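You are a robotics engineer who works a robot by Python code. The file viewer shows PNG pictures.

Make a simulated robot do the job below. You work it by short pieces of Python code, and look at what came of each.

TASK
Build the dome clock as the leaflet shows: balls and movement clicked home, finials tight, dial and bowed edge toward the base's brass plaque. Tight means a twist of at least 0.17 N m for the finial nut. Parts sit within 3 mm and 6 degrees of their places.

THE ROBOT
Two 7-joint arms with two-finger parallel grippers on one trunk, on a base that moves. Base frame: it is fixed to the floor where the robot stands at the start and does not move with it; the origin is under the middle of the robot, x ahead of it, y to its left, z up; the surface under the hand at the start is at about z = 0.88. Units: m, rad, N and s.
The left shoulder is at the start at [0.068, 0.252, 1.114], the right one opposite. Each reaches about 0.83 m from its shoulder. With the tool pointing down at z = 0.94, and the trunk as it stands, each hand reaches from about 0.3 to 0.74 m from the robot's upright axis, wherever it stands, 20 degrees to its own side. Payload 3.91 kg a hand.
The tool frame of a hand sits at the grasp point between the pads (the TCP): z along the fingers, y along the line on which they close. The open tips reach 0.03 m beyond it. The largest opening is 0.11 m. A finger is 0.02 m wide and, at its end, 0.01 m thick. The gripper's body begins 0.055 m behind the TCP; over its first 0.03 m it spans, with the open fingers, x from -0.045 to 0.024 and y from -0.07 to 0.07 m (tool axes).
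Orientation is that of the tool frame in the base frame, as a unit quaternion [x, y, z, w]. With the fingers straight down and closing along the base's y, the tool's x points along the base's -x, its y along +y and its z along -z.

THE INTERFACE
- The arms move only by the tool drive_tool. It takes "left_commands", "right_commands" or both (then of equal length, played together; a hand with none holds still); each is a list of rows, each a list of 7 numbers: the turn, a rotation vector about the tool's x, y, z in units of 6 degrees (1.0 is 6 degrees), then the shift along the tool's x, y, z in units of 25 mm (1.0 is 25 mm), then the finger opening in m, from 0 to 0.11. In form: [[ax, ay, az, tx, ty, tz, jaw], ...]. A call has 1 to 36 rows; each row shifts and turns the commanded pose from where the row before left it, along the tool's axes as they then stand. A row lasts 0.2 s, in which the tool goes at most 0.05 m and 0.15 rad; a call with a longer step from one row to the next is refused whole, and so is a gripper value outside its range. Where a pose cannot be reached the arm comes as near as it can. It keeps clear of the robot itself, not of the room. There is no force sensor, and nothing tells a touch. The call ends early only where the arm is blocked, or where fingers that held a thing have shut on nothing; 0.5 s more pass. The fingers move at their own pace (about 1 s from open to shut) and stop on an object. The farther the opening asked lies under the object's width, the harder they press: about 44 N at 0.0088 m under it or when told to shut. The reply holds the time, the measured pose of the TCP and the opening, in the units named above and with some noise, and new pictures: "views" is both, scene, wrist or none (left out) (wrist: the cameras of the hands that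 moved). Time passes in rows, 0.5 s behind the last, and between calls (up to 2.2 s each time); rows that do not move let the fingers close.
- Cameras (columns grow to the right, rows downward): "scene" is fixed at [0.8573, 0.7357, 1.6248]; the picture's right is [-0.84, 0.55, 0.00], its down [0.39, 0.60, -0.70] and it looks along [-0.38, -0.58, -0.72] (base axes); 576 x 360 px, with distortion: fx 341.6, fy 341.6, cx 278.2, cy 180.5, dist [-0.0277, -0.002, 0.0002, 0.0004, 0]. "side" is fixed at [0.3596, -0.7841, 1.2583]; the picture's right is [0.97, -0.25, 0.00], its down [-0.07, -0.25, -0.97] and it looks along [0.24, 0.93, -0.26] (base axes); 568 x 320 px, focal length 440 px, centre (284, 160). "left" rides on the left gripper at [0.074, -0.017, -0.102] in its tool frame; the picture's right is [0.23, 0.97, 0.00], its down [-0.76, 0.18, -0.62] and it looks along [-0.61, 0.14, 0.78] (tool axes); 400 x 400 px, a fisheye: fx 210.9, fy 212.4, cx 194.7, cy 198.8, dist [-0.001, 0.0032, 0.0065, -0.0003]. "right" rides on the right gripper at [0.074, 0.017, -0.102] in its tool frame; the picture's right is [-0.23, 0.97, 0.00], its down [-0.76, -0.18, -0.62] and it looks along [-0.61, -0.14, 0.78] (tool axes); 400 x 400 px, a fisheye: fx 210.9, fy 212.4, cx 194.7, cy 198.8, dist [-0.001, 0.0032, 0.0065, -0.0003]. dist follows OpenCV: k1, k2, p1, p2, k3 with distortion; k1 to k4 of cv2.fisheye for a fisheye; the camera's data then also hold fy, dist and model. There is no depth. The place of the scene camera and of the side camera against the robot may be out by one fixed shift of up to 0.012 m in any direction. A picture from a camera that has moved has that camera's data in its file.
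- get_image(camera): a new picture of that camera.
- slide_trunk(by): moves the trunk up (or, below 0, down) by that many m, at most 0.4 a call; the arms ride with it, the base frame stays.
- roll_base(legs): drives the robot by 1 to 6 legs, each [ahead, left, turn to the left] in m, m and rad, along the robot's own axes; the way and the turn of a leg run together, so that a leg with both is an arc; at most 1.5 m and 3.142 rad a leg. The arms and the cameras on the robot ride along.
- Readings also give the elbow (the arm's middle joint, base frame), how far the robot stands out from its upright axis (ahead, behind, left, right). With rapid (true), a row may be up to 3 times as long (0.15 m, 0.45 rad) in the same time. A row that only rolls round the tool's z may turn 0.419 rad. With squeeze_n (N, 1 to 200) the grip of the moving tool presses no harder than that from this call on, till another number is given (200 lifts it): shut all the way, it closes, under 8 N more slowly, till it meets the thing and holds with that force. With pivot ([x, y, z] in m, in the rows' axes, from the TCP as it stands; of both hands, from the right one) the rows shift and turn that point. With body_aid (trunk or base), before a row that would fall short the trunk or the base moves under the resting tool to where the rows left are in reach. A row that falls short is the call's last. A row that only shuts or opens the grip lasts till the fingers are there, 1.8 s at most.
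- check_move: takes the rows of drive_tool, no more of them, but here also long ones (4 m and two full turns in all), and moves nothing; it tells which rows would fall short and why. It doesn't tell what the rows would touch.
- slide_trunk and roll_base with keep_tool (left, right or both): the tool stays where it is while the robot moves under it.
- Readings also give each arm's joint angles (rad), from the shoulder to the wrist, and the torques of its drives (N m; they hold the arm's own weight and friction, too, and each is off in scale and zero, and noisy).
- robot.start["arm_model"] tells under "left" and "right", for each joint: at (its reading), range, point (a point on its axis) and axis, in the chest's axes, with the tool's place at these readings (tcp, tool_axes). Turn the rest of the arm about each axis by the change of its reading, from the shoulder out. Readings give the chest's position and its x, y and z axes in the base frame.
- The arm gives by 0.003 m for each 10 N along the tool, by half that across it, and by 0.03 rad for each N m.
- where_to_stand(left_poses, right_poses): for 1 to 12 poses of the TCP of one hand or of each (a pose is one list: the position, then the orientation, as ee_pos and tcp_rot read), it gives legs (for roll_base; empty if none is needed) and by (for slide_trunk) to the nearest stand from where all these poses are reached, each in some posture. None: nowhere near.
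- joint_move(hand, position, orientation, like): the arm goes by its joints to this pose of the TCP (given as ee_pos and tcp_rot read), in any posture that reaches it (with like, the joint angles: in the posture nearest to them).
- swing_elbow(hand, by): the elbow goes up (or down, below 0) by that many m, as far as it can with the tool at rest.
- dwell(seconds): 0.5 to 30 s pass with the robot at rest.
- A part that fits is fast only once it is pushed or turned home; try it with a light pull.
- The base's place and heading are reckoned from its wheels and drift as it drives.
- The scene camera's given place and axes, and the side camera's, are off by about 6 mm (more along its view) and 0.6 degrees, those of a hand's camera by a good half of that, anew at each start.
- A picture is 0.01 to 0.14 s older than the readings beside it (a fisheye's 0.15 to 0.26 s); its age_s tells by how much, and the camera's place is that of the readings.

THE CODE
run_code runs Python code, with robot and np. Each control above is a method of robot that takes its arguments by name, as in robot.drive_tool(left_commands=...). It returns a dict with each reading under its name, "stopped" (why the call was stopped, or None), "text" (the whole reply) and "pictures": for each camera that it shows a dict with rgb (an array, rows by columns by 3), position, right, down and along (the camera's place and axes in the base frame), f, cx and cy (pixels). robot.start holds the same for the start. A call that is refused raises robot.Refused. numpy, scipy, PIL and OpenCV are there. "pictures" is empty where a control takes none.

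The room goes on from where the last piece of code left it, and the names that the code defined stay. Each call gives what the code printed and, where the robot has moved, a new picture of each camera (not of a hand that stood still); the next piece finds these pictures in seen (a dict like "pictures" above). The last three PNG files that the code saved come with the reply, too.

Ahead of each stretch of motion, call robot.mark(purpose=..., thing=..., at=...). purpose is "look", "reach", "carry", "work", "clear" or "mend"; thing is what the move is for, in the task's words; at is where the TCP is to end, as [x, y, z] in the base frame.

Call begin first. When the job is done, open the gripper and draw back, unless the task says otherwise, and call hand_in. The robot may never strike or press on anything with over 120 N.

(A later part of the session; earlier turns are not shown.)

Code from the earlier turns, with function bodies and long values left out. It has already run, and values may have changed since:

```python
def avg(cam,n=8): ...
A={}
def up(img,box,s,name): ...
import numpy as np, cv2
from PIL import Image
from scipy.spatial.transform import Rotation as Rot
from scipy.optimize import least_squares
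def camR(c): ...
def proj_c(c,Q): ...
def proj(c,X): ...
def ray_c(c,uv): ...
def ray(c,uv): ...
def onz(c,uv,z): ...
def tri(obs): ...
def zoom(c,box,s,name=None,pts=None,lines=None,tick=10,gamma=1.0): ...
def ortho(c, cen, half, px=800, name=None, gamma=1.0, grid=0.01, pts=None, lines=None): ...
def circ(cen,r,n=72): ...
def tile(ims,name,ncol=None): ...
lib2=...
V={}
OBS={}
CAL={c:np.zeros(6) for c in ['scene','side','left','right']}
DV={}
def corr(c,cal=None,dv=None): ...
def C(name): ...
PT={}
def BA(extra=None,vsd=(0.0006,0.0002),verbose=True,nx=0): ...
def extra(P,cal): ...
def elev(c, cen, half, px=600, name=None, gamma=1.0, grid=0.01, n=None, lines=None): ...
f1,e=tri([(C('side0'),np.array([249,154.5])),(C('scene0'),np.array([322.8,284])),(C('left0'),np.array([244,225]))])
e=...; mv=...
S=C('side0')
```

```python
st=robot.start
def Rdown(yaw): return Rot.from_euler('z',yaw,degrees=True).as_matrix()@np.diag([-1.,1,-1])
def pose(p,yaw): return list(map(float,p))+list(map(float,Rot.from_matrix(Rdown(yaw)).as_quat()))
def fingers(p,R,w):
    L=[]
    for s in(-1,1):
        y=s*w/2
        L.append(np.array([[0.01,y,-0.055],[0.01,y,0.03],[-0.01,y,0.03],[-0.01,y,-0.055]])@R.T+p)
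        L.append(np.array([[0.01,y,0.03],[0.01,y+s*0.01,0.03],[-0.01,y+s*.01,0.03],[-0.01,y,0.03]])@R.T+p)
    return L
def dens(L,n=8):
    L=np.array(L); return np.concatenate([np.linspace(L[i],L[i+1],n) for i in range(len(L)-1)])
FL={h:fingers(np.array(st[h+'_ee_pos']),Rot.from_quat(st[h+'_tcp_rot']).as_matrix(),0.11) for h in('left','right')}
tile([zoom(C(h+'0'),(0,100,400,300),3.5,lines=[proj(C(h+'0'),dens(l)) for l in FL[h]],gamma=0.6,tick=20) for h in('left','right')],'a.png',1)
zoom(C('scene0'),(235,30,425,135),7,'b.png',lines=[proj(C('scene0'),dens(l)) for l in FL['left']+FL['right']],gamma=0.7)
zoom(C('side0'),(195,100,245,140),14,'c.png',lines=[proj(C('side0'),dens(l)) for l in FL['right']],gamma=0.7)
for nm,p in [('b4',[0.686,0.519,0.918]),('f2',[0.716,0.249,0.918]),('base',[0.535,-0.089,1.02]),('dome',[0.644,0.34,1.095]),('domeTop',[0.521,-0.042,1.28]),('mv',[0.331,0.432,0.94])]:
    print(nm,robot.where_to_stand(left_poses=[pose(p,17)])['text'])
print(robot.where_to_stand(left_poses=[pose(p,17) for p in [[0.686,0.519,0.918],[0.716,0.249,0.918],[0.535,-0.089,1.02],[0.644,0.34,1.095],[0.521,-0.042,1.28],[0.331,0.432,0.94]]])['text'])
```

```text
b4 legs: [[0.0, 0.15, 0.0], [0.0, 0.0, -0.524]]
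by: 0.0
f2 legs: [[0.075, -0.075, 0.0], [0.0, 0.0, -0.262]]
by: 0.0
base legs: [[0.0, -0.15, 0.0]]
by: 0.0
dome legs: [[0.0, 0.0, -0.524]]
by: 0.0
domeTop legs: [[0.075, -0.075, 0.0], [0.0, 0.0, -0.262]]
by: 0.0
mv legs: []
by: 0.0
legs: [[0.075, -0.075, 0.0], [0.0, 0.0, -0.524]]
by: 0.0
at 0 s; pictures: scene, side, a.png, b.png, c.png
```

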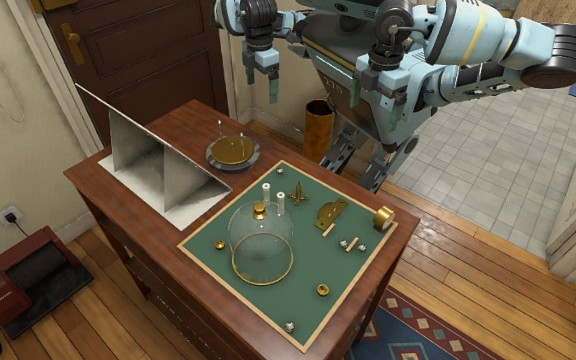

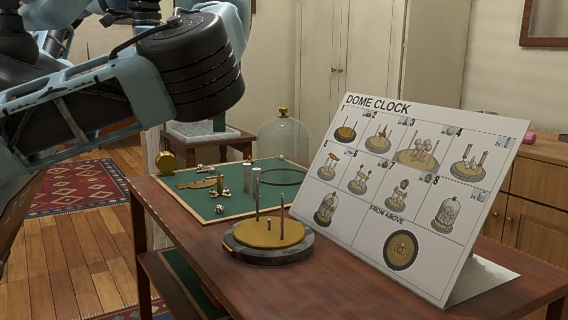

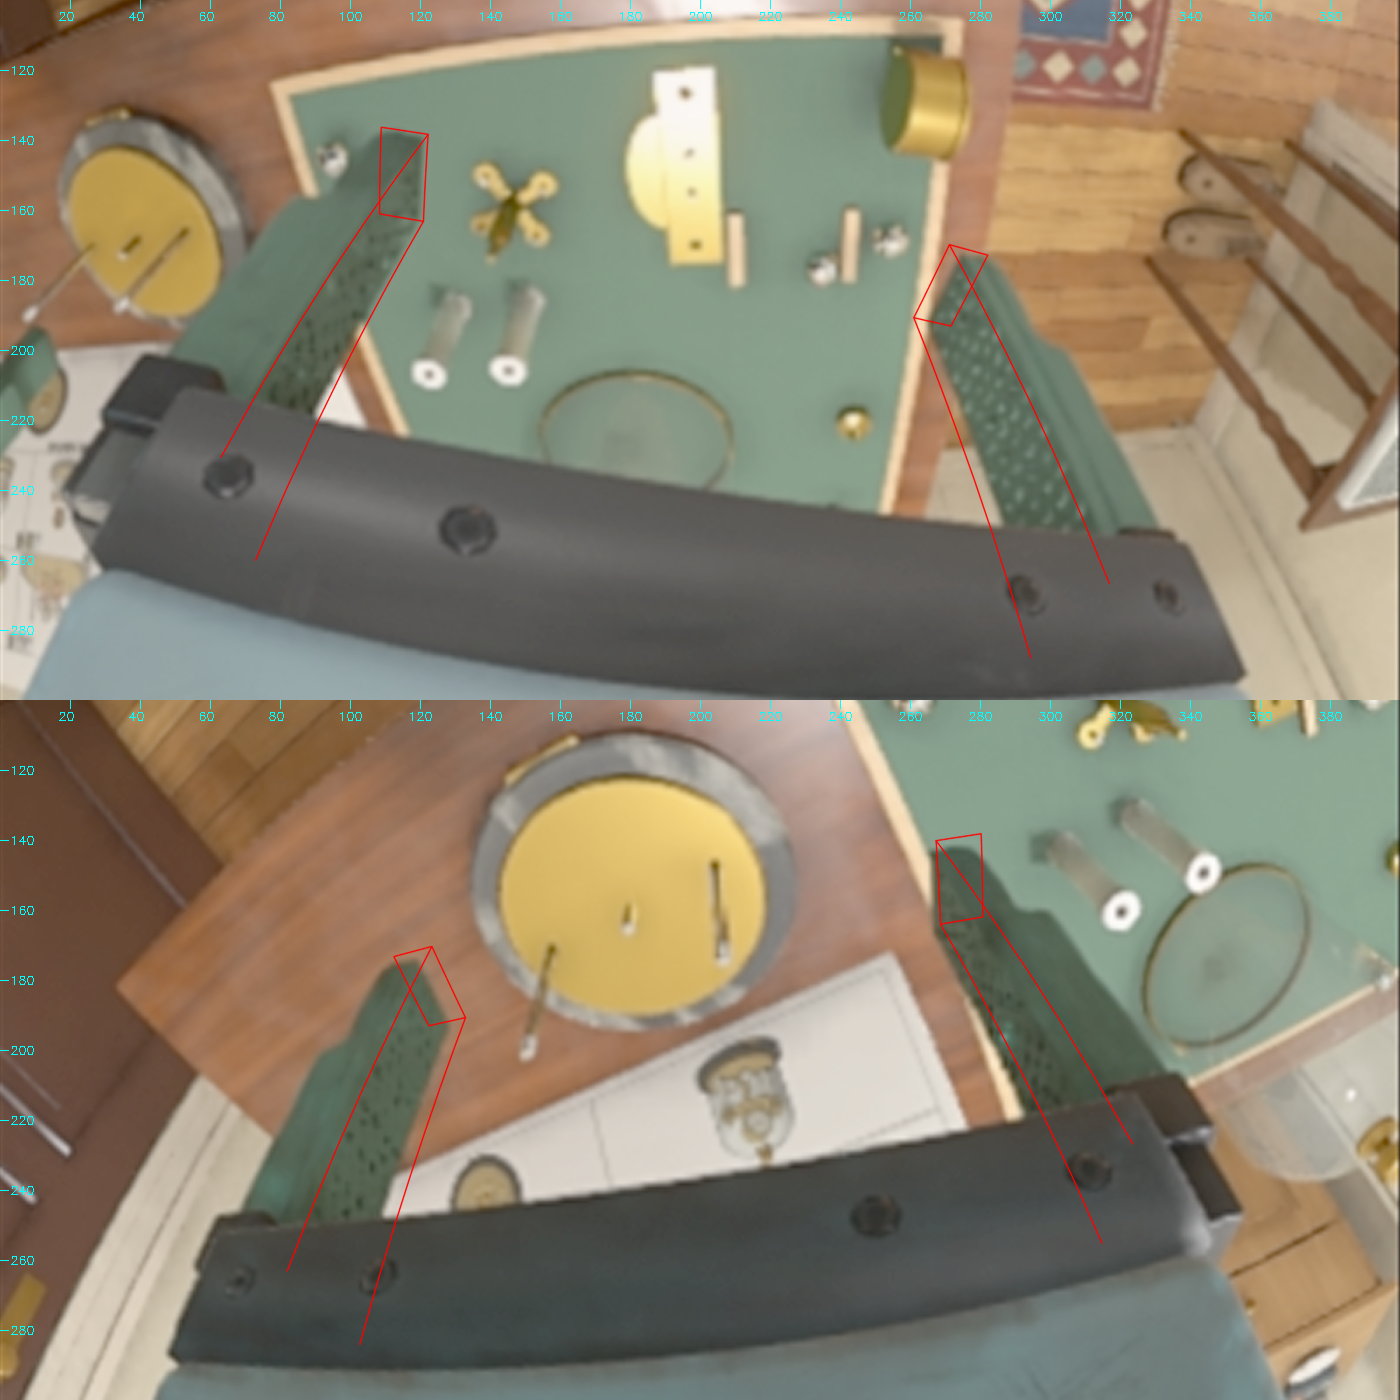

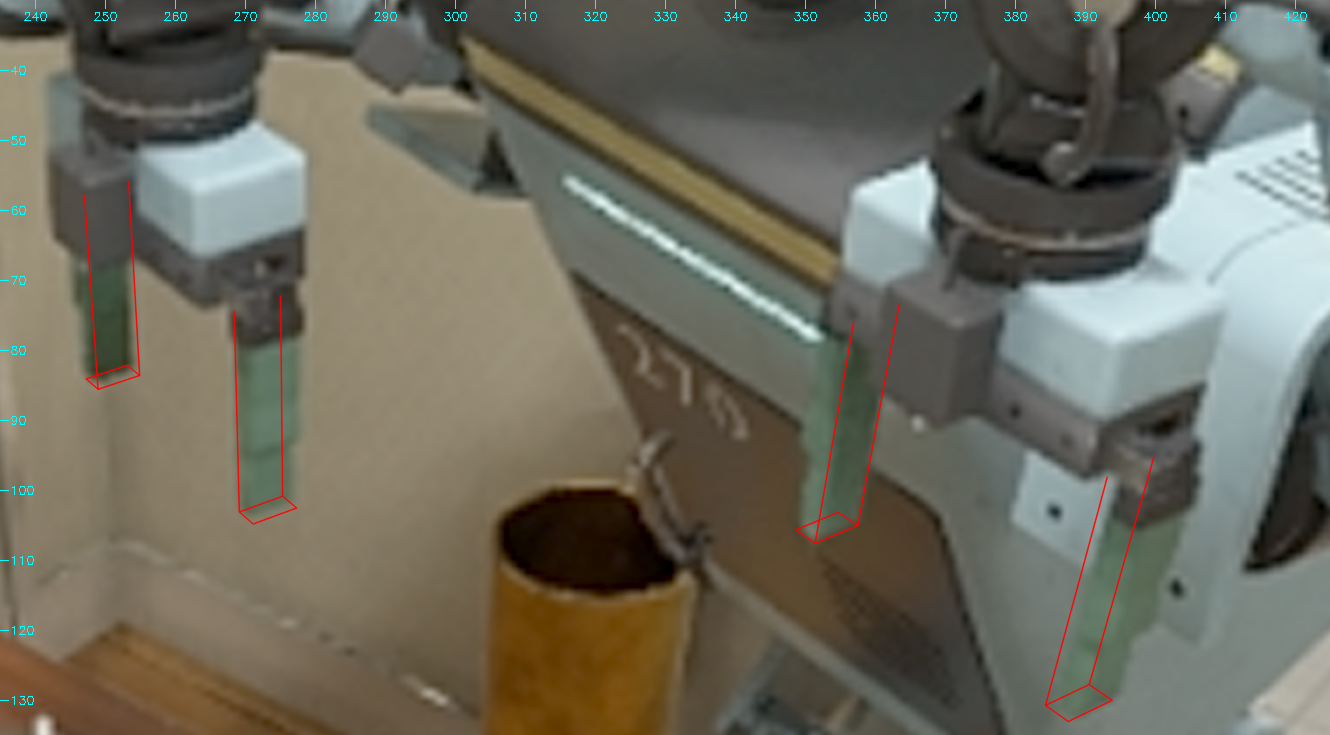

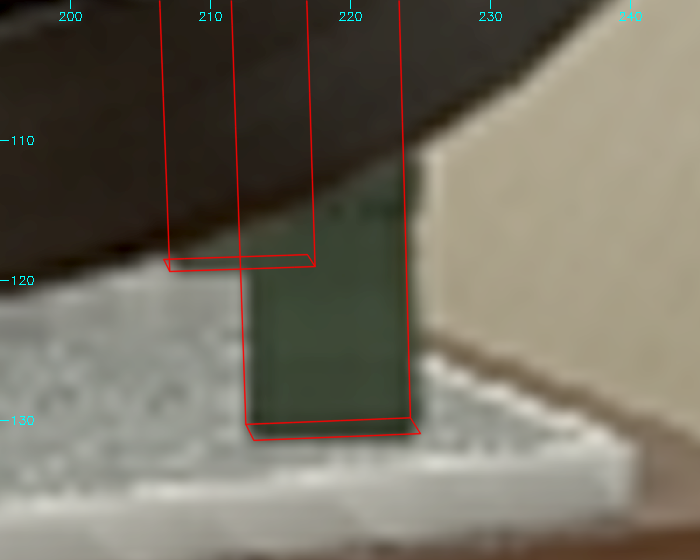

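```python
tile([zoom(V['left0'],(95,128,135,173),14,gamma=0.6,tick=5),zoom(V['left0'],(255,162,295,207),14,gamma=0.6,tick=5),zoom(V['right0'],(100,162,140,207),14,gamma=0.6,tick=5),zoom(V['right0'],(255,130,295,175),14,gamma=0.6,tick=5)],'a.png',2)
def row_to(p0,R0,p1,R1,jaw):
    return list(np.degrees(Rot.from_matrix(R0.T@R1).as_rotvec())/6)+list(R0.T@(np.array(p1)-p0)/0.025)+[jaw]
CUR={h:(np.array(st[h+'_ee_pos']),Rot.from_quat(st[h+'_tcp_rot']).as_matrix()) for h in('left','right')}
def chk(h,wps):
    p,R=CUR[h]; rows=[]
    for q,yaw in wps:
        R1=Rdown(yaw) if np.isscalar(yaw) else yaw
        rows.append([float(v) for v in row_to(p,R,q,R1,0.05)]); p,R=np.array(q),R1
    try: return robot.check_move(**{h+'_commands':rows})['text']
    except robot.Refused as e: return 'REF '+str(e)
for nm,p in [('b4',[0.686,0.519,0.918]),('f2',[0.716,0.249,0.918]),('base',[0.535,-0.089,1.02]),('dome',[0.644,0.34,1.095]),('domeTop',[0.521,-0.042,1.28]),('mv',[0.331,0.432,0.94]),('rotor',[0.458,0.2286,0.94])]:
    for h in('left','right'):
        print(nm,h,chk(h,[(p,17)]))
```

```text
b4 left left hand would fall short: row 1 (row 1: joint 2 at its end (1 is at the shoulder); short by 0.042 m and 0.017 rad; no clear posture reaches the last pose from here; it does with the base 0.1 m ahead and 0.0 to the left; it does with the tool turned by [0.157, -0.506, 0.0] rad about the base axes; with body_aid the robot looks for a place from which the rows are in reach)
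b4 right right hand would fall short: row 1 (row 1: the arm would meet the robot's body; short by 0.479 m and 0.227 rad; no clear posture reaches the last pose from here; it does with the base 0.424 m ahead and 0.424 to the left; with body_aid the robot looks for a place from which the rows are in reach)
f2 left left hand would fall short: row 1 (row 1: joint 2 at its end (1 is at the shoulder); short by 0.103 m and 0.052 rad; the last pose is in reach with the trunk moved by -0.05 m; with body_aid the robot looks for a place from which the rows are in reach)
f2 right right hand would fall short: row 1 (row 1: the arm would meet the robot's body; short by 0.261 m and 0.175 rad; no clear posture reaches the last pose from here; it does with the base 0.212 m ahead and 0.212 to the left; with body_aid the robot looks for a place from which the rows are in reach)
base left left hand would fall short: row 1 (row 1: joint 2 at its end (1 is at the shoulder); short by 0.25 m and 0.14 rad; the last pose is in reach with the trunk moved by 0.05 m; with body_aid the robot looks for a place from which the rows are in reach)
base right every row is in reach
dome left left hand would fall short: row 1 (row 1: joint 2 at its end (1 is at the shoulder); short by 0.008 m and 0.0 rad; another posture of the arm reaches the last pose; with body_aid the robot looks for a place from which the rows are in reach)
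dome right right hand would fall short: row 1 (row 1: the arm would meet the robot's body; short by 0.282 m and 0.209 rad; no clear posture reaches the last pose from here; it does with the base 0.212 m ahead and 0.212 to the left; with body_aid the robot looks for a place from which the rows are in reach)
domeTop left left hand would fall short: row 1 (row 1: joint 2 at its end (1 is at the shoulder); short by 0.224 m and 0.175 rad; no clear posture reaches the last pose from here; it does with the base 0.0 m ahead and -0.2 to the left; it does with the tool turned by [-0.506, -0.157, 0.0] rad about the base axes; with body_aid the robot looks for a place from which the rows are in reach)
domeTop right every row is in reach
mv left every row is in reach
mv right right hand would fall short: row 1 (row 1: the arm would meet the robot's body; short by 0.324 m and 0.192 rad; no clear posture reaches the last pose from here; it does with the base 0.0 m ahead and 0.3 to the left; with body_aid the robot looks for a place from which the rows are in reach)
rotor left every row is in reach
rotor right right hand would fall short: row 1 (row 1: the arm would meet the robot's body; short by 0.1 m and 0.105 rad; no clear posture reaches the last pose from here; it does with the base 0.071 m ahead and 0.071 to the left; it does with the tool turned by [0.506, 0.157, 0.0] rad about the base axes; with body_aid the robot looks for a place from which the rows are in reach)
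at 0 s; pictures: scene, side, a.png
```

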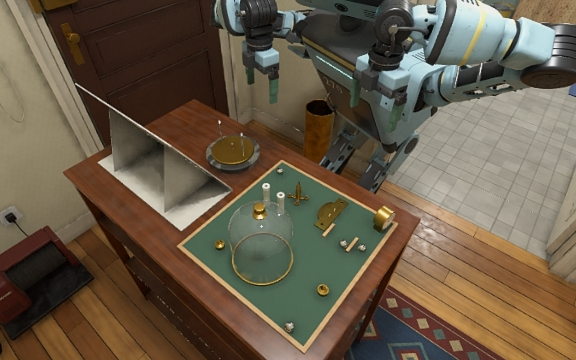

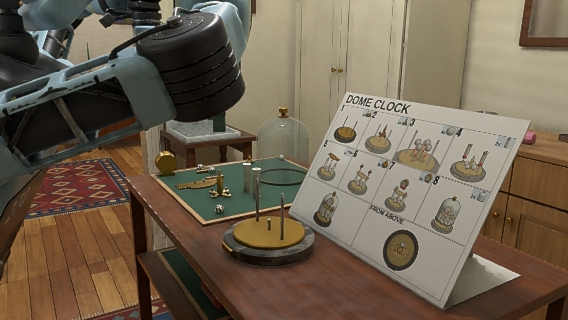

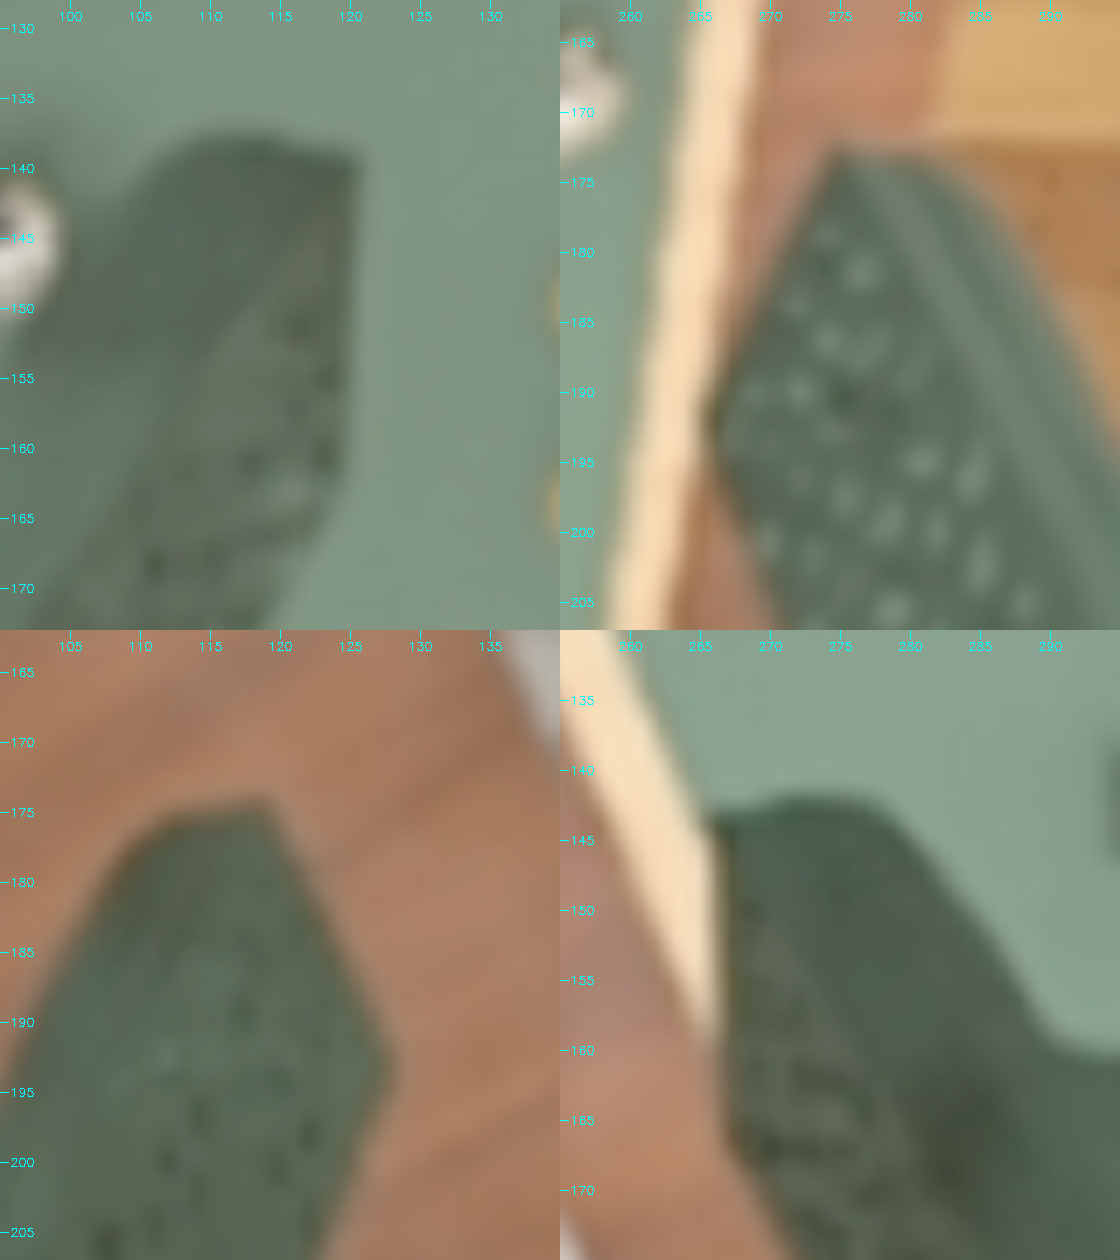

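```python
lib3=r'''
AM=robot.start['arm_model']
def _rot(a,t):
    K=np.array([[0,-a[2],a[1]],[a[2],0,-a[0]],[-a[1],a[0],0]]); return np.eye(3)+np.sin(t)*K+(1-np.cos(t))*K@K
AMn={h:dict(at=np.array(AM[h]['at']),pt=np.array(AM[h]['point']),ax=np.array(AM[h]['axis'])/np.linalg.norm(AM[h]['axis'],axis=1)[:,None],rng=np.array(AM[h]['range']),tcp=np.array(AM[h]['tcp']),R=Rot.from_matrix(np.array(AM[h]['tool_axes']).T).as_matrix()) for h in AM}
def fk(h,q,full=False):
    m=AMn[h]; R=np.eye(3); t=np.zeros(3); P=[];Ax=[]
    for i in range(7):
        P.append(R@m['pt'][i]+t); Ax.append(R@m['ax'][i])
        Ri=_rot(m['ax'][i],q[i]-m['at'][i]); t=t+R@(m['pt'][i]-Ri@m['pt'][i]); R=R@Ri
    p=R@m['tcp']+t; Rt=R@m['R']
    if full: return p,Rt,np.array(P),np.array(Ax)
    return p,Rt
def jac(h,q):
    p,R,P,Ax=fk(h,q,True); return np.vstack([np.cross(Ax,p-P).T,Ax.T]),p,R
def ik(h,p,R,q0,margin=0.08,it=80):
    rg=AMn[h]['rng']; q=np.clip(np.array(q0,float),rg[:,0]+margin,rg[:,1]-margin)
    for k in range(it):
        J,pp,RR=jac(h,q); e=np.concatenate([p-pp,0.3*Rot.from_matrix(R@RR.T).as_rotvec()]); J[3:]*=0.3
        if np.linalg.norm(e)<1e-4: break
        free=np.ones(7)
        for _ in range(2):
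            Jf=J*free; dq=Jf.T@np.linalg.solve(Jf@Jf.T+2e-4*np.eye(6),e)
            hit=((q+dq<rg[:,0]+margin)&(q<=rg[:,0]+margin+1e-6))|((q+dq>rg[:,1]-margin)&(q>=rg[:,1]-margin-1e-6))
            if not hit.any(): break
            free[hit]=0
        dq*=min(1,0.3/max(np.abs(dq).max(),1e-9)); q=np.clip(q+dq,rg[:,0]+margin,rg[:,1]-margin)
    return q,np.linalg.norm(e)
'''
open('lib3.py','w').write(lib3); exec(lib3)
cp0=np.array(st['chest position']); cR0=np.array(st['chest axes']).T
for h in('left','right'):
    p,R=fk(h,st[h+'_joint angles']); print(cR0@p+cp0,(cR0@R).round(3))
def tochest(p,R,stand):
    Rb=Rot.from_euler('z',stand[2],degrees=True).as_matrix(); pb=Rb.T@(np.array(p)-[stand[0],stand[1],0])
    return cR0.T@(pb-cp0),cR0.T@Rb.T@R
qm=np.array([2.384,0.182,1.309,1.587,-1.899,-1.871,-1.497])
rng=np.random.default_rng(0)
p,R=tochest([0.4317,-0.0048,1.1337],Rdown(0),(0,0,0))
for k in range(25):
    q,e=ik('left',p,R,rng.uniform(AMn['left']['rng'][:,0],AMn['left']['rng'][:,1]))
    if e<1e-3: print(q.round(2),(cR0@fk('left',q,True)[2][3]+cp0).round(2))
print(fk('left',st['right_joint angles']))
```

```text
[0.3101 0.3006 1.1777] [[-1.    -0.001  0.002]
 [-0.001  1.    -0.002]
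 [-0.002 -0.002 -1.   ]]
[0.4317 0.0041 1.1341] [[-1.     0.001 -0.001]
 [ 0.001  1.    -0.001]
 [ 0.001 -0.001 -1.   ]]
[ 2.33  0.16 -1.24  1.59 -1.29  1.93 -1.63] [0.39 0.28 1.21]
[ 2.34  0.17 -1.25  1.59  1.86 -1.92  1.51] [0.39 0.28 1.21]
[ 2.66  0.2  -1.66  1.59 -0.99  1.6  -1.78] [0.34 0.29 1.3 ]
[ 2.33  0.16 -1.24  1.59  1.85 -1.93  1.52] [0.39 0.28 1.21]
[ 2.34  0.17 -1.25  1.59  1.85 -1.92  1.51] [0.39 0.28 1.21]
[ 2.54  0.2  -1.51  1.59 -1.1   1.71 -1.71] [0.36 0.29 1.27]
[ 2.33  0.16 -1.24  1.59 -1.29  1.93 -1.63] [0.39 0.28 1.21]
(array([ 0.3299, -0.004 ,  0.1919]), array([[-0.8777, -0.001 ,  0.4792],
       [-0.0009,  1.    ,  0.0004],
       [-0.4792, -0.0001, -0.8777]]))
at 0 s; pictures: none, as the robot has not moved
```

```python
tile([ortho(C('left0'),[0.25,0.05,0.15],0.5,700,grid=0.1,gamma=0.7),ortho(C('right0'),[0.25,0.05,0.15],0.5,700,grid=0.1,gamma=0.7)],'a.png')
zoom(V['scene0'],(200,0,520,230),4.5,'b.png',gamma=0.7,tick=20,lines=[proj(C('scene0'),circ([0,0,z],r)) for z,r in[(0.15,0.35),(0.88,0.3)]])
zoom(V['side0'],(0,0,330,320),4,'c.png',gamma=0.7,tick=20)
```

```text
at 0 s; pictures: a.png, b.png, c.png
```

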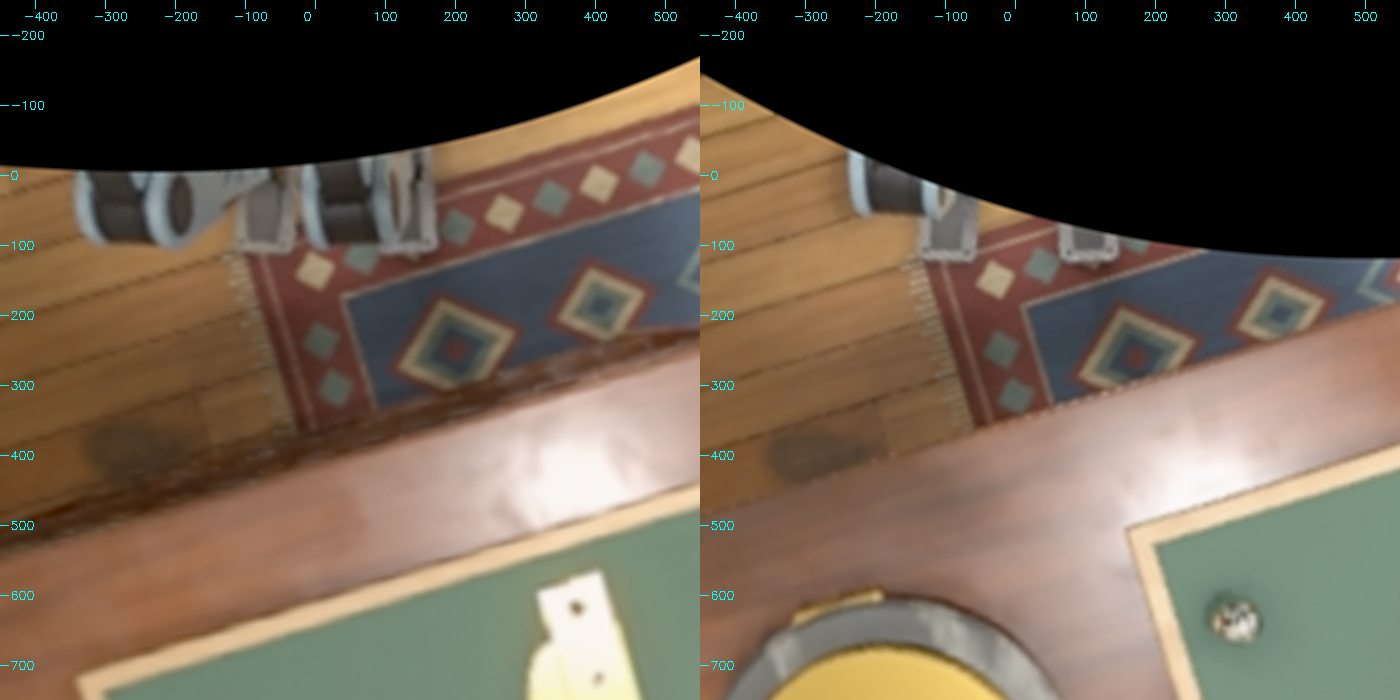

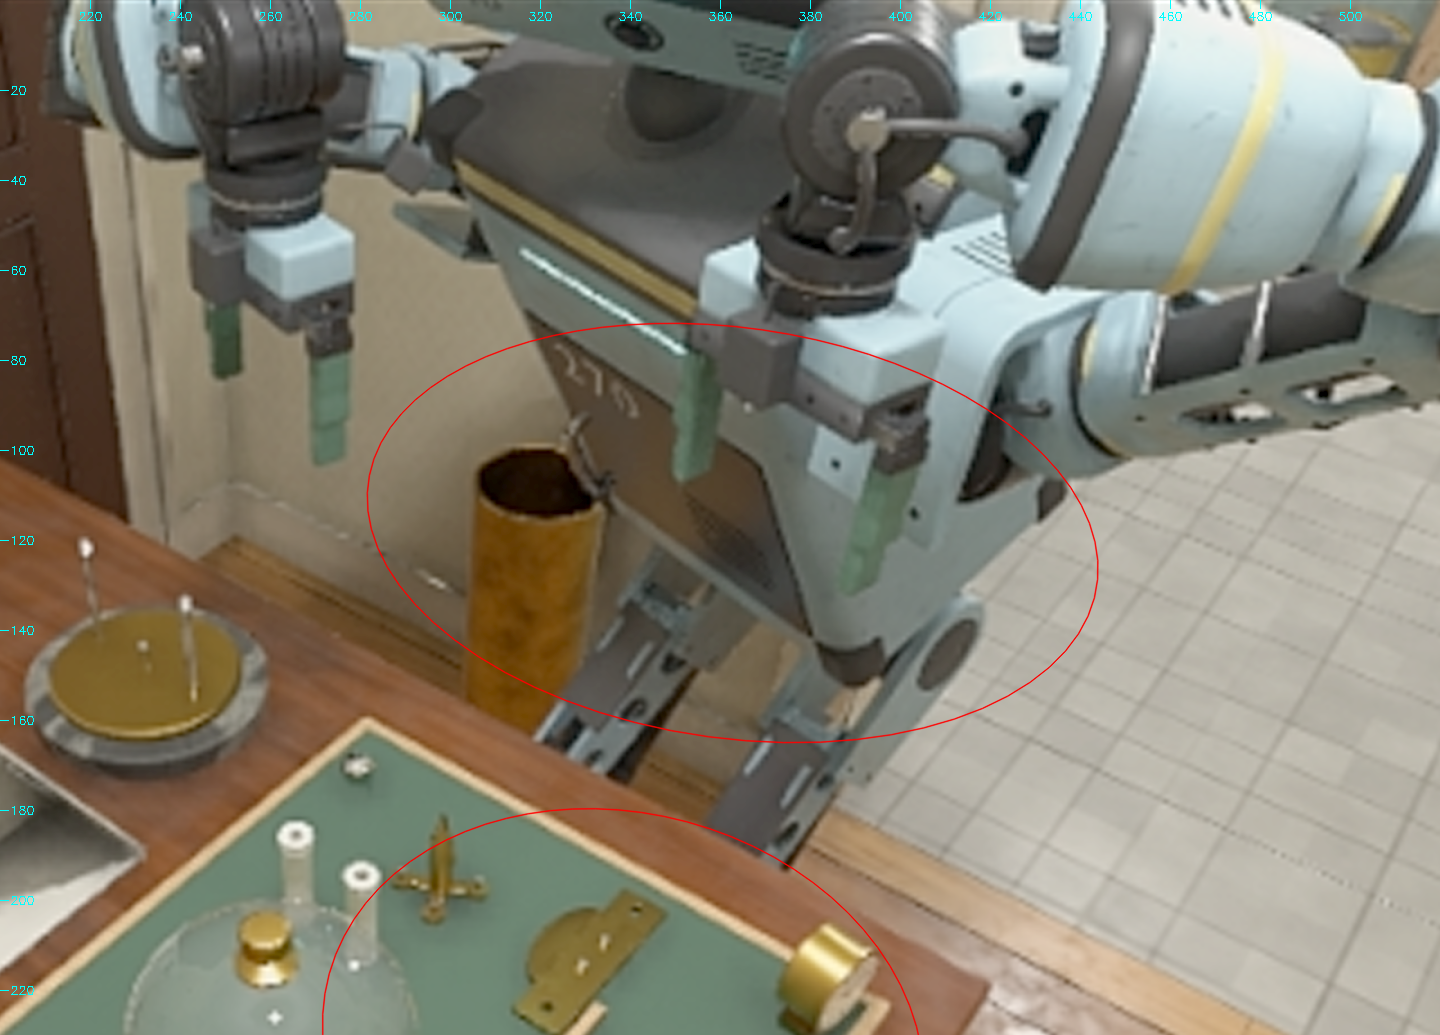

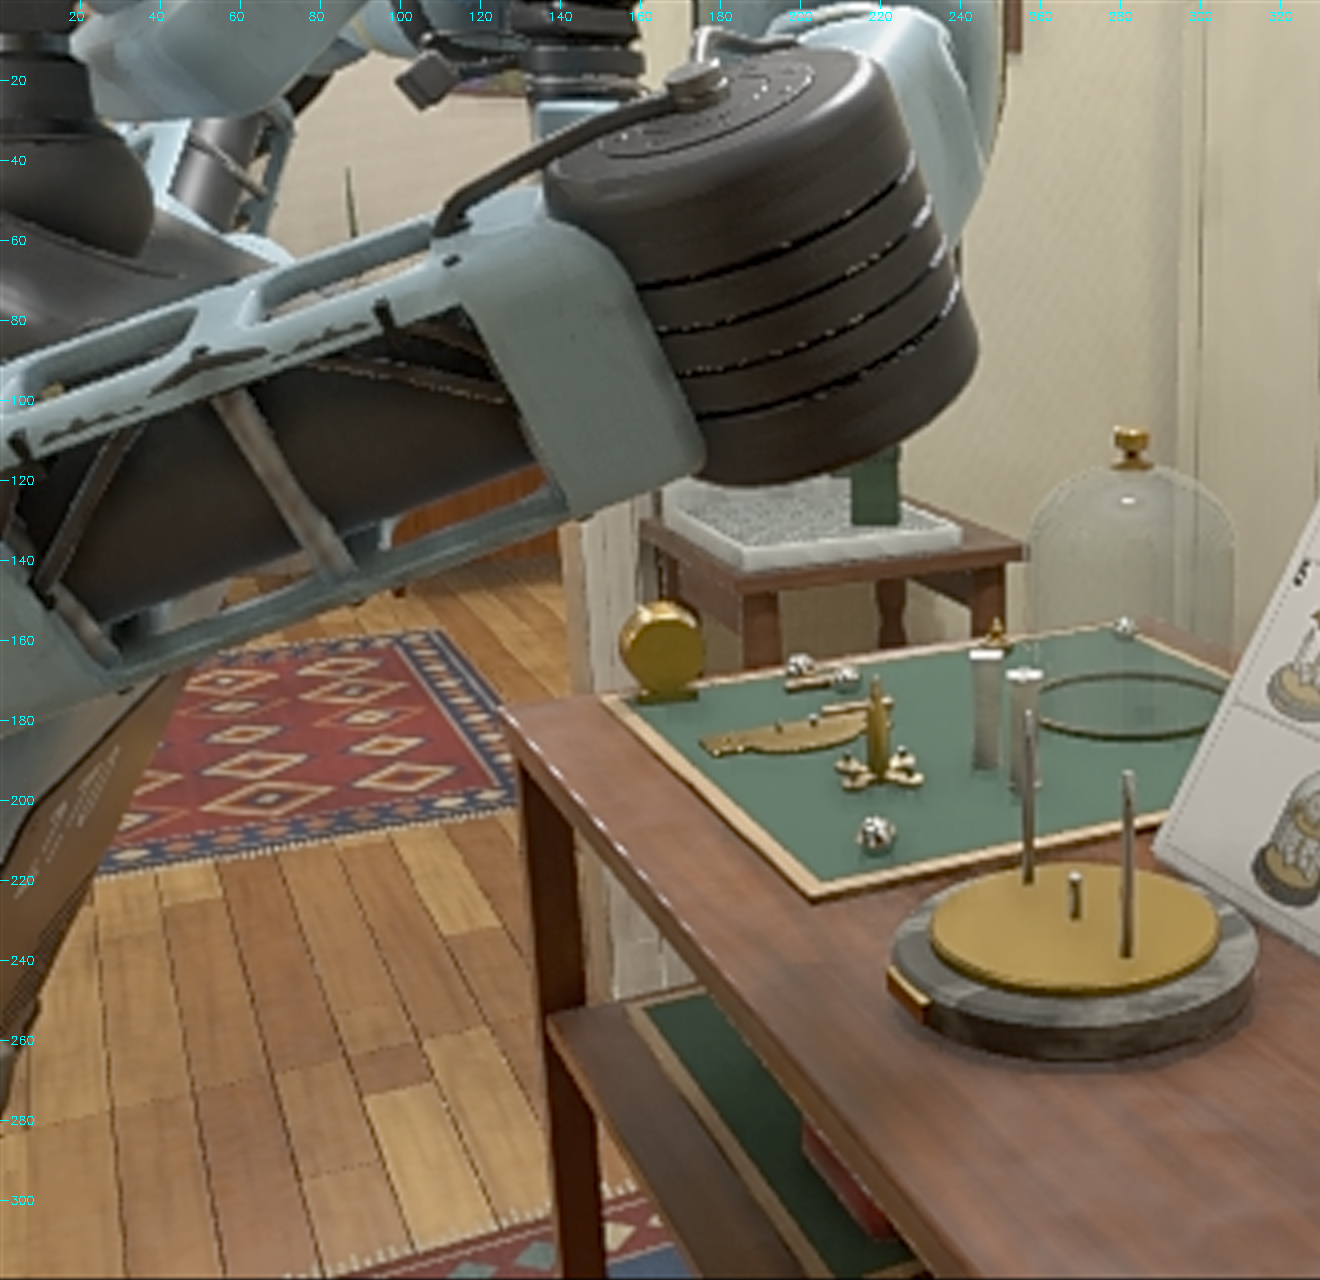

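```python
qn=np.array([2.3,0.4,-1.5,1.5,1.9,-1.7,0.8])
T=[('rot',[0.458,0.2286,0.94],0),('b1',[0.444,0.114,0.918],16),('b3',[0.4265,0.4575,0.918],-73),('b4',[0.686,0.519,0.918],17),('b4up',[0.66,0.519,1.0],17),('f2',[0.716,0.249,0.918],40),('f2up',[0.70,0.22,1.13],40),('base',[0.521,-0.042,0.95],16),('pR',[0.535,-0.089,1.03],0),('dome',[0.644,0.34,1.095],0),('domeUp',[0.62,0.30,1.25],0),('domeTop',[0.521,-0.042,1.29],0),('mv',[0.331,0.432,0.94],17),('mvup',[0.35,0.40,1.08],17),('pl',[0.415,0.328,0.917],17)]
def best(p,R):
    out=None
    for q3 in np.arange(-2.4,-0.5,0.15):
        f=lambda x:np.concatenate([fk('left',np.insert(x,2,q3))[0]-p,0.3*Rot.from_matrix(R@fk('left',np.insert(x,2,q3))[1].T).as_rotvec()])
        s=least_squares(f,np.delete(qn,2),max_nfev=25)
        if s.cost>1e-8: continue
        q=np.insert(s.x,2,q3); rg=AMn['left']['rng'].copy(); rg[1,0]=-0.1
        m=np.minimum(q-rg[:,0],rg[:,1]-q)[:6].min()
        if out is None or m>out[0]: out=(m,q)
    return out
for stand in [(0,0,-30),(0.05,-0.02,-25),(0.075,-0.075,-30),(0.04,0.0,-35)]:
    print(stand)
    for nm,p,y in T:
        b=best(*tochest(p,Rdown(y),stand))
        print('  ',nm,None if b is None else (round(b[0],2),b[1].round(2),(cR0@fk('left',b[1],True)[2][3]+cp0).round(2)))
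```

```text
(0, 0, -30)
   rot (np.float64(0.07), array([ 0.85,  2.13, -0.6 ,  2.44,  1.79, -1.06,  1.07]), array([0.04, 0.54, 1.28]))
   b1 (np.float64(0.04), array([ 1.16,  1.29, -0.6 ,  2.47,  1.49, -1.79,  1.86]), array([0.15, 0.57, 1.04]))
   b3 (np.float64(-2.02), array([ 2.9 ,  0.64, -1.35,  4.53,  0.86, -0.83,  3.51]), array([0.25, 0.43, 1.33]))
   b4 (np.float64(0.47), array([ 2.4 ,  1.54, -1.95,  0.9 ,  1.61, -1.54,  0.18]), array([0.11, 0.58, 1.12]))
   b4up (np.float64(0.27), array([ 1.25,  1.66, -0.6 ,  1.04,  1.55, -1.73,  0.23]), array([0.08, 0.59, 1.14]))
   f2 (np.float64(0.54), array([ 2.34,  1.28, -1.95,  1.36,  1.67, -1.47,  1.28]), array([0.19, 0.56, 1.14]))
   f2up (np.float64(0.11), array([ 2.85,  1.1 , -2.1 ,  1.24,  1.83, -1.85,  1.31]), array([0.2 , 0.54, 1.23]))
   base (np.float64(0.54), array([ 2.32,  0.85, -1.8 ,  1.96,  1.7 , -1.47,  1.89]), array([0.3 , 0.48, 1.17]))
   pR (np.float64(0.46), array([ 2.48,  0.68, -1.8 ,  1.75,  1.88, -1.55,  1.55]), array([0.32, 0.44, 1.22]))
   dome (np.float64(-0.02), array([ 2.91,  1.49, -1.95,  1.48,  1.59, -2.03,  0.51]), array([0.11, 0.58, 1.15]))
   domeUp (np.float64(-0.25), array([ 3.22,  1.17, -2.1 ,  1.24,  1.79, -2.22,  0.55]), array([0.15, 0.55, 1.25]))
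   domeTop (np.float64(0.01), array([ 2.94,  0.56, -1.8 ,  1.3 ,  2.23, -1.99,  1.33]), array([0.27, 0.4 , 1.34]))
   mv None
   mvup (np.float64(-1.83), array([ 3.53,  0.14, -1.5 ,  4.34,  0.12, -1.06,  5.54]), array([0.1 , 0.27, 1.45]))
   pl (np.float64(-1.68), array([ 3.06,  0.42, -1.05,  4.2 ,  0.68, -0.52,  5.42]), array([0.23, 0.36, 1.39]))
(0.05, -0.02, -25)
   rot (np.float64(-0.04), array([ 0.91,  2.09, -0.6 ,  2.55,  1.74, -1.11,  1.12]), array([0.03, 0.55, 1.26]))
   b1 (np.float64(-0.07), array([ 1.16,  1.19, -0.6 ,  2.58,  1.49, -1.87,  1.94]), array([0.17, 0.55, 1.02]))
   b3 (np.float64(-1.95), array([ 2.89,  0.6 , -1.35,  4.47,  0.9 , -0.82,  3.38]), array([0.26, 0.42, 1.33]))
   b4 (np.float64(0.48), array([ 1.03,  1.6 , -0.6 ,  1.09,  1.62, -1.52,  0.24]), array([0.09, 0.59, 1.12]))
   b4up (np.float64(0.35), array([ 1.13,  1.74, -0.6 ,  1.2 ,  1.68, -1.66,  0.27]), array([0.06, 0.58, 1.16]))
   f2 (np.float64(0.54), array([ 2.35,  1.29, -1.95,  1.53,  1.65, -1.47,  1.36]), array([0.19, 0.56, 1.14]))
   f2up (np.float64(0.12), array([ 2.79,  1.13, -1.95,  1.42,  1.82, -1.89,  1.4 ]), array([0.2 , 0.54, 1.22]))
   base (np.float64(0.43), array([ 2.21,  0.78, -1.65,  2.08,  1.66, -1.54,  2.01]), array([0.32, 0.47, 1.15]))
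   pR (np.float64(0.46), array([ 2.51,  0.61, -1.8 ,  1.87,  1.92, -1.5 ,  1.64]), array([0.33, 0.42, 1.23]))
   dome (np.float64(-0.02), array([ 2.92,  1.5 , -1.95,  1.62,  1.65, -2.03,  0.56]), array([0.11, 0.58, 1.15]))
   domeUp (np.float64(-0.25), array([ 3.15,  1.2 , -1.95,  1.39,  1.84, -2.26,  0.65]), array([0.15, 0.55, 1.24]))
   domeTop (np.float64(0.01), array([ 2.9 ,  0.54, -1.65,  1.42,  2.26, -2.  ,  1.45]), array([0.27, 0.4 , 1.34]))
   mv None
   mvup (np.float64(-1.78), array([ 3.58,  0.1 , -1.5 ,  4.3 ,  0.06, -1.05,  5.48]), array([0.09, 0.26, 1.45]))
   pl (np.float64(-1.6), array([ 3.09,  0.4 , -1.05,  4.11,  0.71, -0.46,  5.29]), array([0.22, 0.36, 1.39]))
(0.075, -0.075, -30)
   rot (np.float64(-1.55), array([ 3.25,  0.35, -1.05,  4.06,  0.41, -0.46,  5.36]), array([0.18, 0.34, 1.42]))
   b1 (np.float64(-0.24), array([ 0.88,  2.01, -0.6 ,  2.75,  1.56, -1.13,  1.78]), array([0.04, 0.56, 1.24]))
   b3 (np.float64(-2.1), array([ 3.09,  0.84, -1.65,  4.61,  0.85, -0.87,  3.26]), array([0.2 , 0.48, 1.32]))
   b4 (np.float64(0.69), array([ 1.07,  1.83, -1.05,  1.  ,  2.02, -1.32, -0.01]), array([0.05, 0.58, 1.17]))
   b4up (np.float64(0.27), array([ 1.85,  1.85, -1.2 ,  1.1 ,  1.55, -1.74,  0.08]), array([0.01, 0.58, 1.14]))
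   f2 (np.float64(0.52), array([ 1.02,  1.64, -0.6 ,  1.66,  1.63, -1.49,  1.27]), array([0.09, 0.59, 1.13]))
   f2up (np.float64(-0.07), array([ 2.96,  1.42, -1.95,  1.56,  1.7 , -2.08,  1.37]), array([0.13, 0.58, 1.17]))
   base (np.float64(0.16), array([ 1.7 ,  1.03, -1.05,  2.35,  1.57, -1.84,  2.07]), array([0.25, 0.52, 1.06]))
   pR (np.float64(0.35), array([ 2.44,  0.92, -1.65,  2.16,  1.88, -1.63,  1.76]), array([0.28, 0.5 , 1.19]))
   dome (np.float64(0.06), array([ 1.62,  1.86, -0.75,  1.65,  1.74, -1.95,  0.39]), array([0.01, 0.58, 1.17]))
   domeUp (np.float64(-0.49), array([ 3.37,  1.4 , -1.95,  1.44,  1.67, -2.5 ,  0.57]), array([0.1 , 0.58, 1.19]))
   domeTop (np.float64(-0.05), array([ 3.01,  0.79, -1.65,  1.67,  2.34, -2.06,  1.57]), array([0.22, 0.47, 1.32]))
   mv (np.float64(-1.89), array([ 3.12,  0.85, -1.95,  4.41,  1.03, -0.96,  4.42]), array([0.2 , 0.48, 1.32]))
   mvup (np.float64(-1.93), array([ 0.32,  1.19, -1.2 ,  4.45, -0.98, -3.34,  1.29]), array([0.05, 0.55, 0.97]))
   pl (np.float64(-1.67), array([ 2.41,  0.53, -1.5 ,  4.19,  1.43, -1.21,  4.52]), array([0.35, 0.39, 1.22]))
(0.04, 0.0, -35)
   rot (np.float64(-0.1), array([ 2.75,  2.13, -1.95,  2.61,  1.58, -1.97,  1.16]), array([-0.05,  0.55,  1.01]))
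   b1 (np.float64(-0.15), array([ 1.07,  1.56, -0.6 ,  2.66,  1.54, -1.56,  1.99]), array([0.1 , 0.58, 1.11]))
   b3 None
   b4 (np.float64(0.68), array([ 1.31,  1.88, -1.2 ,  1.17,  1.92, -1.32,  0.2 ]), array([0.02, 0.58, 1.17]))
   b4up (np.float64(0.53), array([ 1.24,  2.03, -1.05,  1.26,  1.97, -1.45,  0.21]), array([-0.01,  0.56,  1.22]))
   f2 (np.float64(0.46), array([ 2.43,  1.56, -1.95,  1.63,  1.57, -1.55,  1.38]), array([0.1 , 0.58, 1.12]))
   f2up (np.float64(-0.02), array([ 2.92,  1.36, -1.95,  1.52,  1.72, -2.03,  1.47]), array([0.14, 0.57, 1.18]))
   base (np.float64(0.34), array([ 2.08,  0.99, -1.5 ,  2.17,  1.62, -1.63,  2.08]), array([0.28, 0.51, 1.12]))
   pR (np.float64(0.45), array([ 2.52,  0.81, -1.8 ,  1.97,  1.89, -1.55,  1.73]), array([0.3 , 0.47, 1.22]))
   dome (np.float64(0.17), array([ 1.38,  1.92, -0.6 ,  1.69,  1.83, -1.84,  0.53]), array([0.01, 0.57, 1.2 ]))
   domeUp (np.float64(-0.44), array([ 3.33,  1.37, -1.95,  1.46,  1.74, -2.44,  0.73]), array([0.11, 0.57, 1.2 ]))
   domeTop (np.float64(-0.05), array([ 2.93,  0.7 , -1.65,  1.52,  2.25, -2.06,  1.57]), array([0.25, 0.44, 1.32]))
   mv (np.float64(-1.71), array([ 2.59,  0.85, -1.8 ,  4.23,  1.35, -1.27,  4.28]), array([0.28, 0.48, 1.23]))
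   mvup (np.float64(-1.78), array([ 0.2 ,  1.18, -1.2 ,  4.3 ,  0.9 , -3.08,  3.23]), array([0.03, 0.55, 0.96]))
   pl (np.float64(-1.57), array([ 2.93,  0.46, -1.35,  4.08,  1.12, -0.68,  4.84]), array([0.27, 0.37, 1.35]))
at 0 s; pictures: none, as the robot has not moved
```

```python
rg=AMn['left']['rng']
def ikopt(p,R,q0,it=60,h='left'):
    q=np.array(q0,float); rg=AMn[h]['rng'].copy(); rg[3,0]=0.3
    for k in range(it):
        J,pp,RR=jac(h,q); e=np.concatenate([p-pp,0.3*Rot.from_matrix(R@RR.T).as_rotvec()]); J[3:]*=0.3
        Ji=J.T@np.linalg.inv(J@J.T+1e-4*np.eye(6)); dq=Ji@e
        a=np.exp(-(q-rg[:,0])/0.15); b=np.exp(-(rg[:,1]-q)/0.15); a[1]=np.exp(-(q[1]-1.65)/0.15); a[[3,6]]=0;b[[3,6]]=0
        g=(a-b)/(a.sum()+b.sum()); n=np.linalg.svd(J)[2][-1]
        if k<it-6: dq+=0.1*n*(n@g)
        dq*=min(1,0.2/max(np.abs(dq).max(),1e-9)); q+=dq
    m=np.minimum(q-rg[:,0],rg[:,1]-q)[:6]
    return q,np.linalg.norm(e),m.min(),m.argmin()+1
def tochest(p,R,stand,cp=cp0,cR=cR0):
    Rb=Rot.from_euler('z',stand[2],degrees=True).as_matrix(); pb=Rb.T@(np.array(p)-[stand[0],stand[1],0])
    return cR.T@(pb-cp),cR.T@Rb.T@R
qL=np.array(st['left_joint angles'])
for lab,cp,cR in [('now',cp0,cR0),('up,pitch10',np.array([0.02,0,1.24]),Rot.from_euler('y',10,degrees=True).as_matrix()),('up,pitch25',np.array([0.02,0,1.24]),Rot.from_euler('y',25,degrees=True).as_matrix())]:
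    sh=cp+cR@[0.02,0.252,0]
    for S in [(0.17,0.18),(0.19,0.19)]:
        for hd in(-30,-40):
            o=np.array(S)-(Rot.from_euler('z',hd,degrees=True).as_matrix()@sh)[:2]
            out=[]
            for nm,p,y in T:
                q,e,m,j=ikopt(*tochest(p,Rdown(y),(o[0],o[1],hd),cp,cR),qL)
                out.append('%s:%.2f(j%d)%s'%(nm,m,j,'' if e<1e-3 else '!'))
            print(lab,S,hd,o.round(3),' '.join(out))
```

```text
now (0.17, 0.18) -30 [-0.015 -0.005] rot:0.13(j4) b1:0.09(j4) b3:-0.12(j6) b4:0.35(j6) b4up:0.59(j2) f2:0.46(j2) f2up:0.34(j2) base:0.24(j2) pR:0.10(j2) dome:0.43(j2) domeUp:0.18(j6) domeTop:-0.05(j2) mv:-1.42(j6) mvup:-0.94(j6) pl:0.09(j6)
now (0.17, 0.18) -40 [-0.044  0.03 ] rot:0.13(j4) b1:0.09(j4) b3:-1.64(j6) b4:0.34(j6) b4up:0.03(j6) f2:0.35(j6) f2up:0.38(j2) base:0.37(j2) pR:0.25(j2) dome:-0.18(j6) domeUp:0.18(j6) domeTop:0.04(j2) mv:-1.41(j6) mvup:-0.99(j6) pl:-0.15(j6)
now (0.19, 0.19) -30 [0.005 0.005] rot:0.05(j4) b1:0.03(j4) b3:-1.61(j6) b4:0.45(j6) b4up:0.10(j6) f2:0.46(j2) f2up:0.36(j2) base:0.21(j2) pR:0.08(j2) dome:0.42(j2) domeUp:0.19(j6) domeTop:-0.06(j2) mv:-1.37(j6) mvup:-0.89(j6) pl:0.03(j4)
now (0.19, 0.19) -40 [-0.024  0.04 ] rot:0.05(j4) b1:0.03(j4) b3:-1.60(j6) b4:0.25(j6) b4up:-0.05(j6) f2:0.37(j6) f2up:0.39(j2) base:0.35(j2) pR:0.23(j2) dome:-0.23(j6) domeUp:0.18(j6) domeTop:0.03(j2) mv:-1.36(j6) mvup:-0.93(j6) pl:-0.18(j6)
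up,pitch10 (0.17, 0.18) -30 [ 0.01  -0.018] rot:0.19(j4) b1:0.19(j4) b3:-2.00(j6) b4:0.28(j4) b4up:0.56(j6) f2:0.16(j1) f2up:0.43(j2) base:0.09(j2) pR:0.05(j2) dome:0.31(j6) domeUp:0.40(j2) domeTop:0.12(j2) mv:-1.84(j6) mvup:-1.32(j6) pl:-0.06(j1)
up,pitch10 (0.17, 0.18) -40 [-0.022  0.012] rot:0.19(j4) b1:0.19(j4) b3:-1.99(j6) b4:0.28(j4) b4up:0.32(j6) f2:0.67(j6) f2up:0.47(j2) base:0.21(j2) pR:0.18(j2) dome:0.09(j6) domeUp:0.39(j2) domeTop:0.23(j2) mv:-1.83(j6) mvup:-1.31(j6) pl:0.06(j1)
up,pitch10 (0.19, 0.19) -30 [ 0.03  -0.008] rot:0.12(j4) b1:0.13(j4) b3:-1.97(j6) b4:0.54(j4) b4up:0.44(j6) f2:0.23(j1) f2up:0.44(j2) base:0.07(j2) pR:0.03(j2) dome:0.47(j2) domeUp:0.40(j2) domeTop:0.11(j2) mv:-1.82(j6) mvup:-1.26(j6) pl:-0.10(j1)
up,pitch10 (0.19, 0.19) -40 [-0.002  0.022] rot:0.12(j4) b1:0.13(j4) b3:-1.96(j6) b4:0.54(j4) b4up:0.26(j6) f2:0.69(j6) f2up:0.46(j2) base:0.19(j2) pR:0.16(j2) dome:0.06(j6) domeUp:0.38(j2) domeTop:0.22(j2) mv:-1.82(j6) mvup:-1.25(j6) pl:0.03(j1)
up,pitch25 (0.17, 0.18) -30 [ 0.011 -0.019] rot:0.19(j4) b1:0.18(j4) b3:0.31(j1) b4:0.29(j4) b4up:0.54(j6) f2:0.40(j1) f2up:0.44(j2) base:0.17(j2) pR:0.10(j2) dome:0.27(j6) domeUp:0.39(j2) domeTop:0.12(j2) mv:-1.83(j6) mvup:-1.31(j6) pl:0.08(j1)
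up,pitch25 (0.17, 0.18) -40 [-0.021  0.011] rot:0.19(j4) b1:0.18(j4) b3:-1.98(j6) b4:0.29(j4) b4up:0.34(j6) f2:0.64(j6) f2up:0.46(j2) base:0.30(j2) pR:0.24(j2) dome:0.09(j6) domeUp:0.38(j2) domeTop:0.23(j2) mv:-1.83(j6) mvup:-1.30(j6) pl:0.17(j1)
up,pitch25 (0.19, 0.19) -30 [ 0.031 -0.009] rot:0.11(j4) b1:0.13(j4) b3:0.30(j1) b4:0.55(j4) b4up:0.44(j6) f2:0.43(j2) f2up:0.45(j2) base:0.15(j2) pR:0.07(j2) dome:0.20(j6) domeUp:0.39(j2) domeTop:0.11(j2) mv:-1.81(j6) mvup:-1.25(j6) pl:0.04(j1)
up,pitch25 (0.19, 0.19) -40 [-0.001  0.021] rot:0.11(j4) b1:0.13(j4) b3:-1.95(j6) b4:0.55(j4) b4up:0.28(j6) f2:0.66(j6) f2up:0.46(j2) base:0.28(j2) pR:0.22(j2) dome:0.06(j6) domeUp:-0.27(j6) domeTop:0.22(j2) mv:-1.81(j6) mvup:-1.24(j6) pl:0.12(j1)
at 0 s; pictures: none, as the robot has not moved
```

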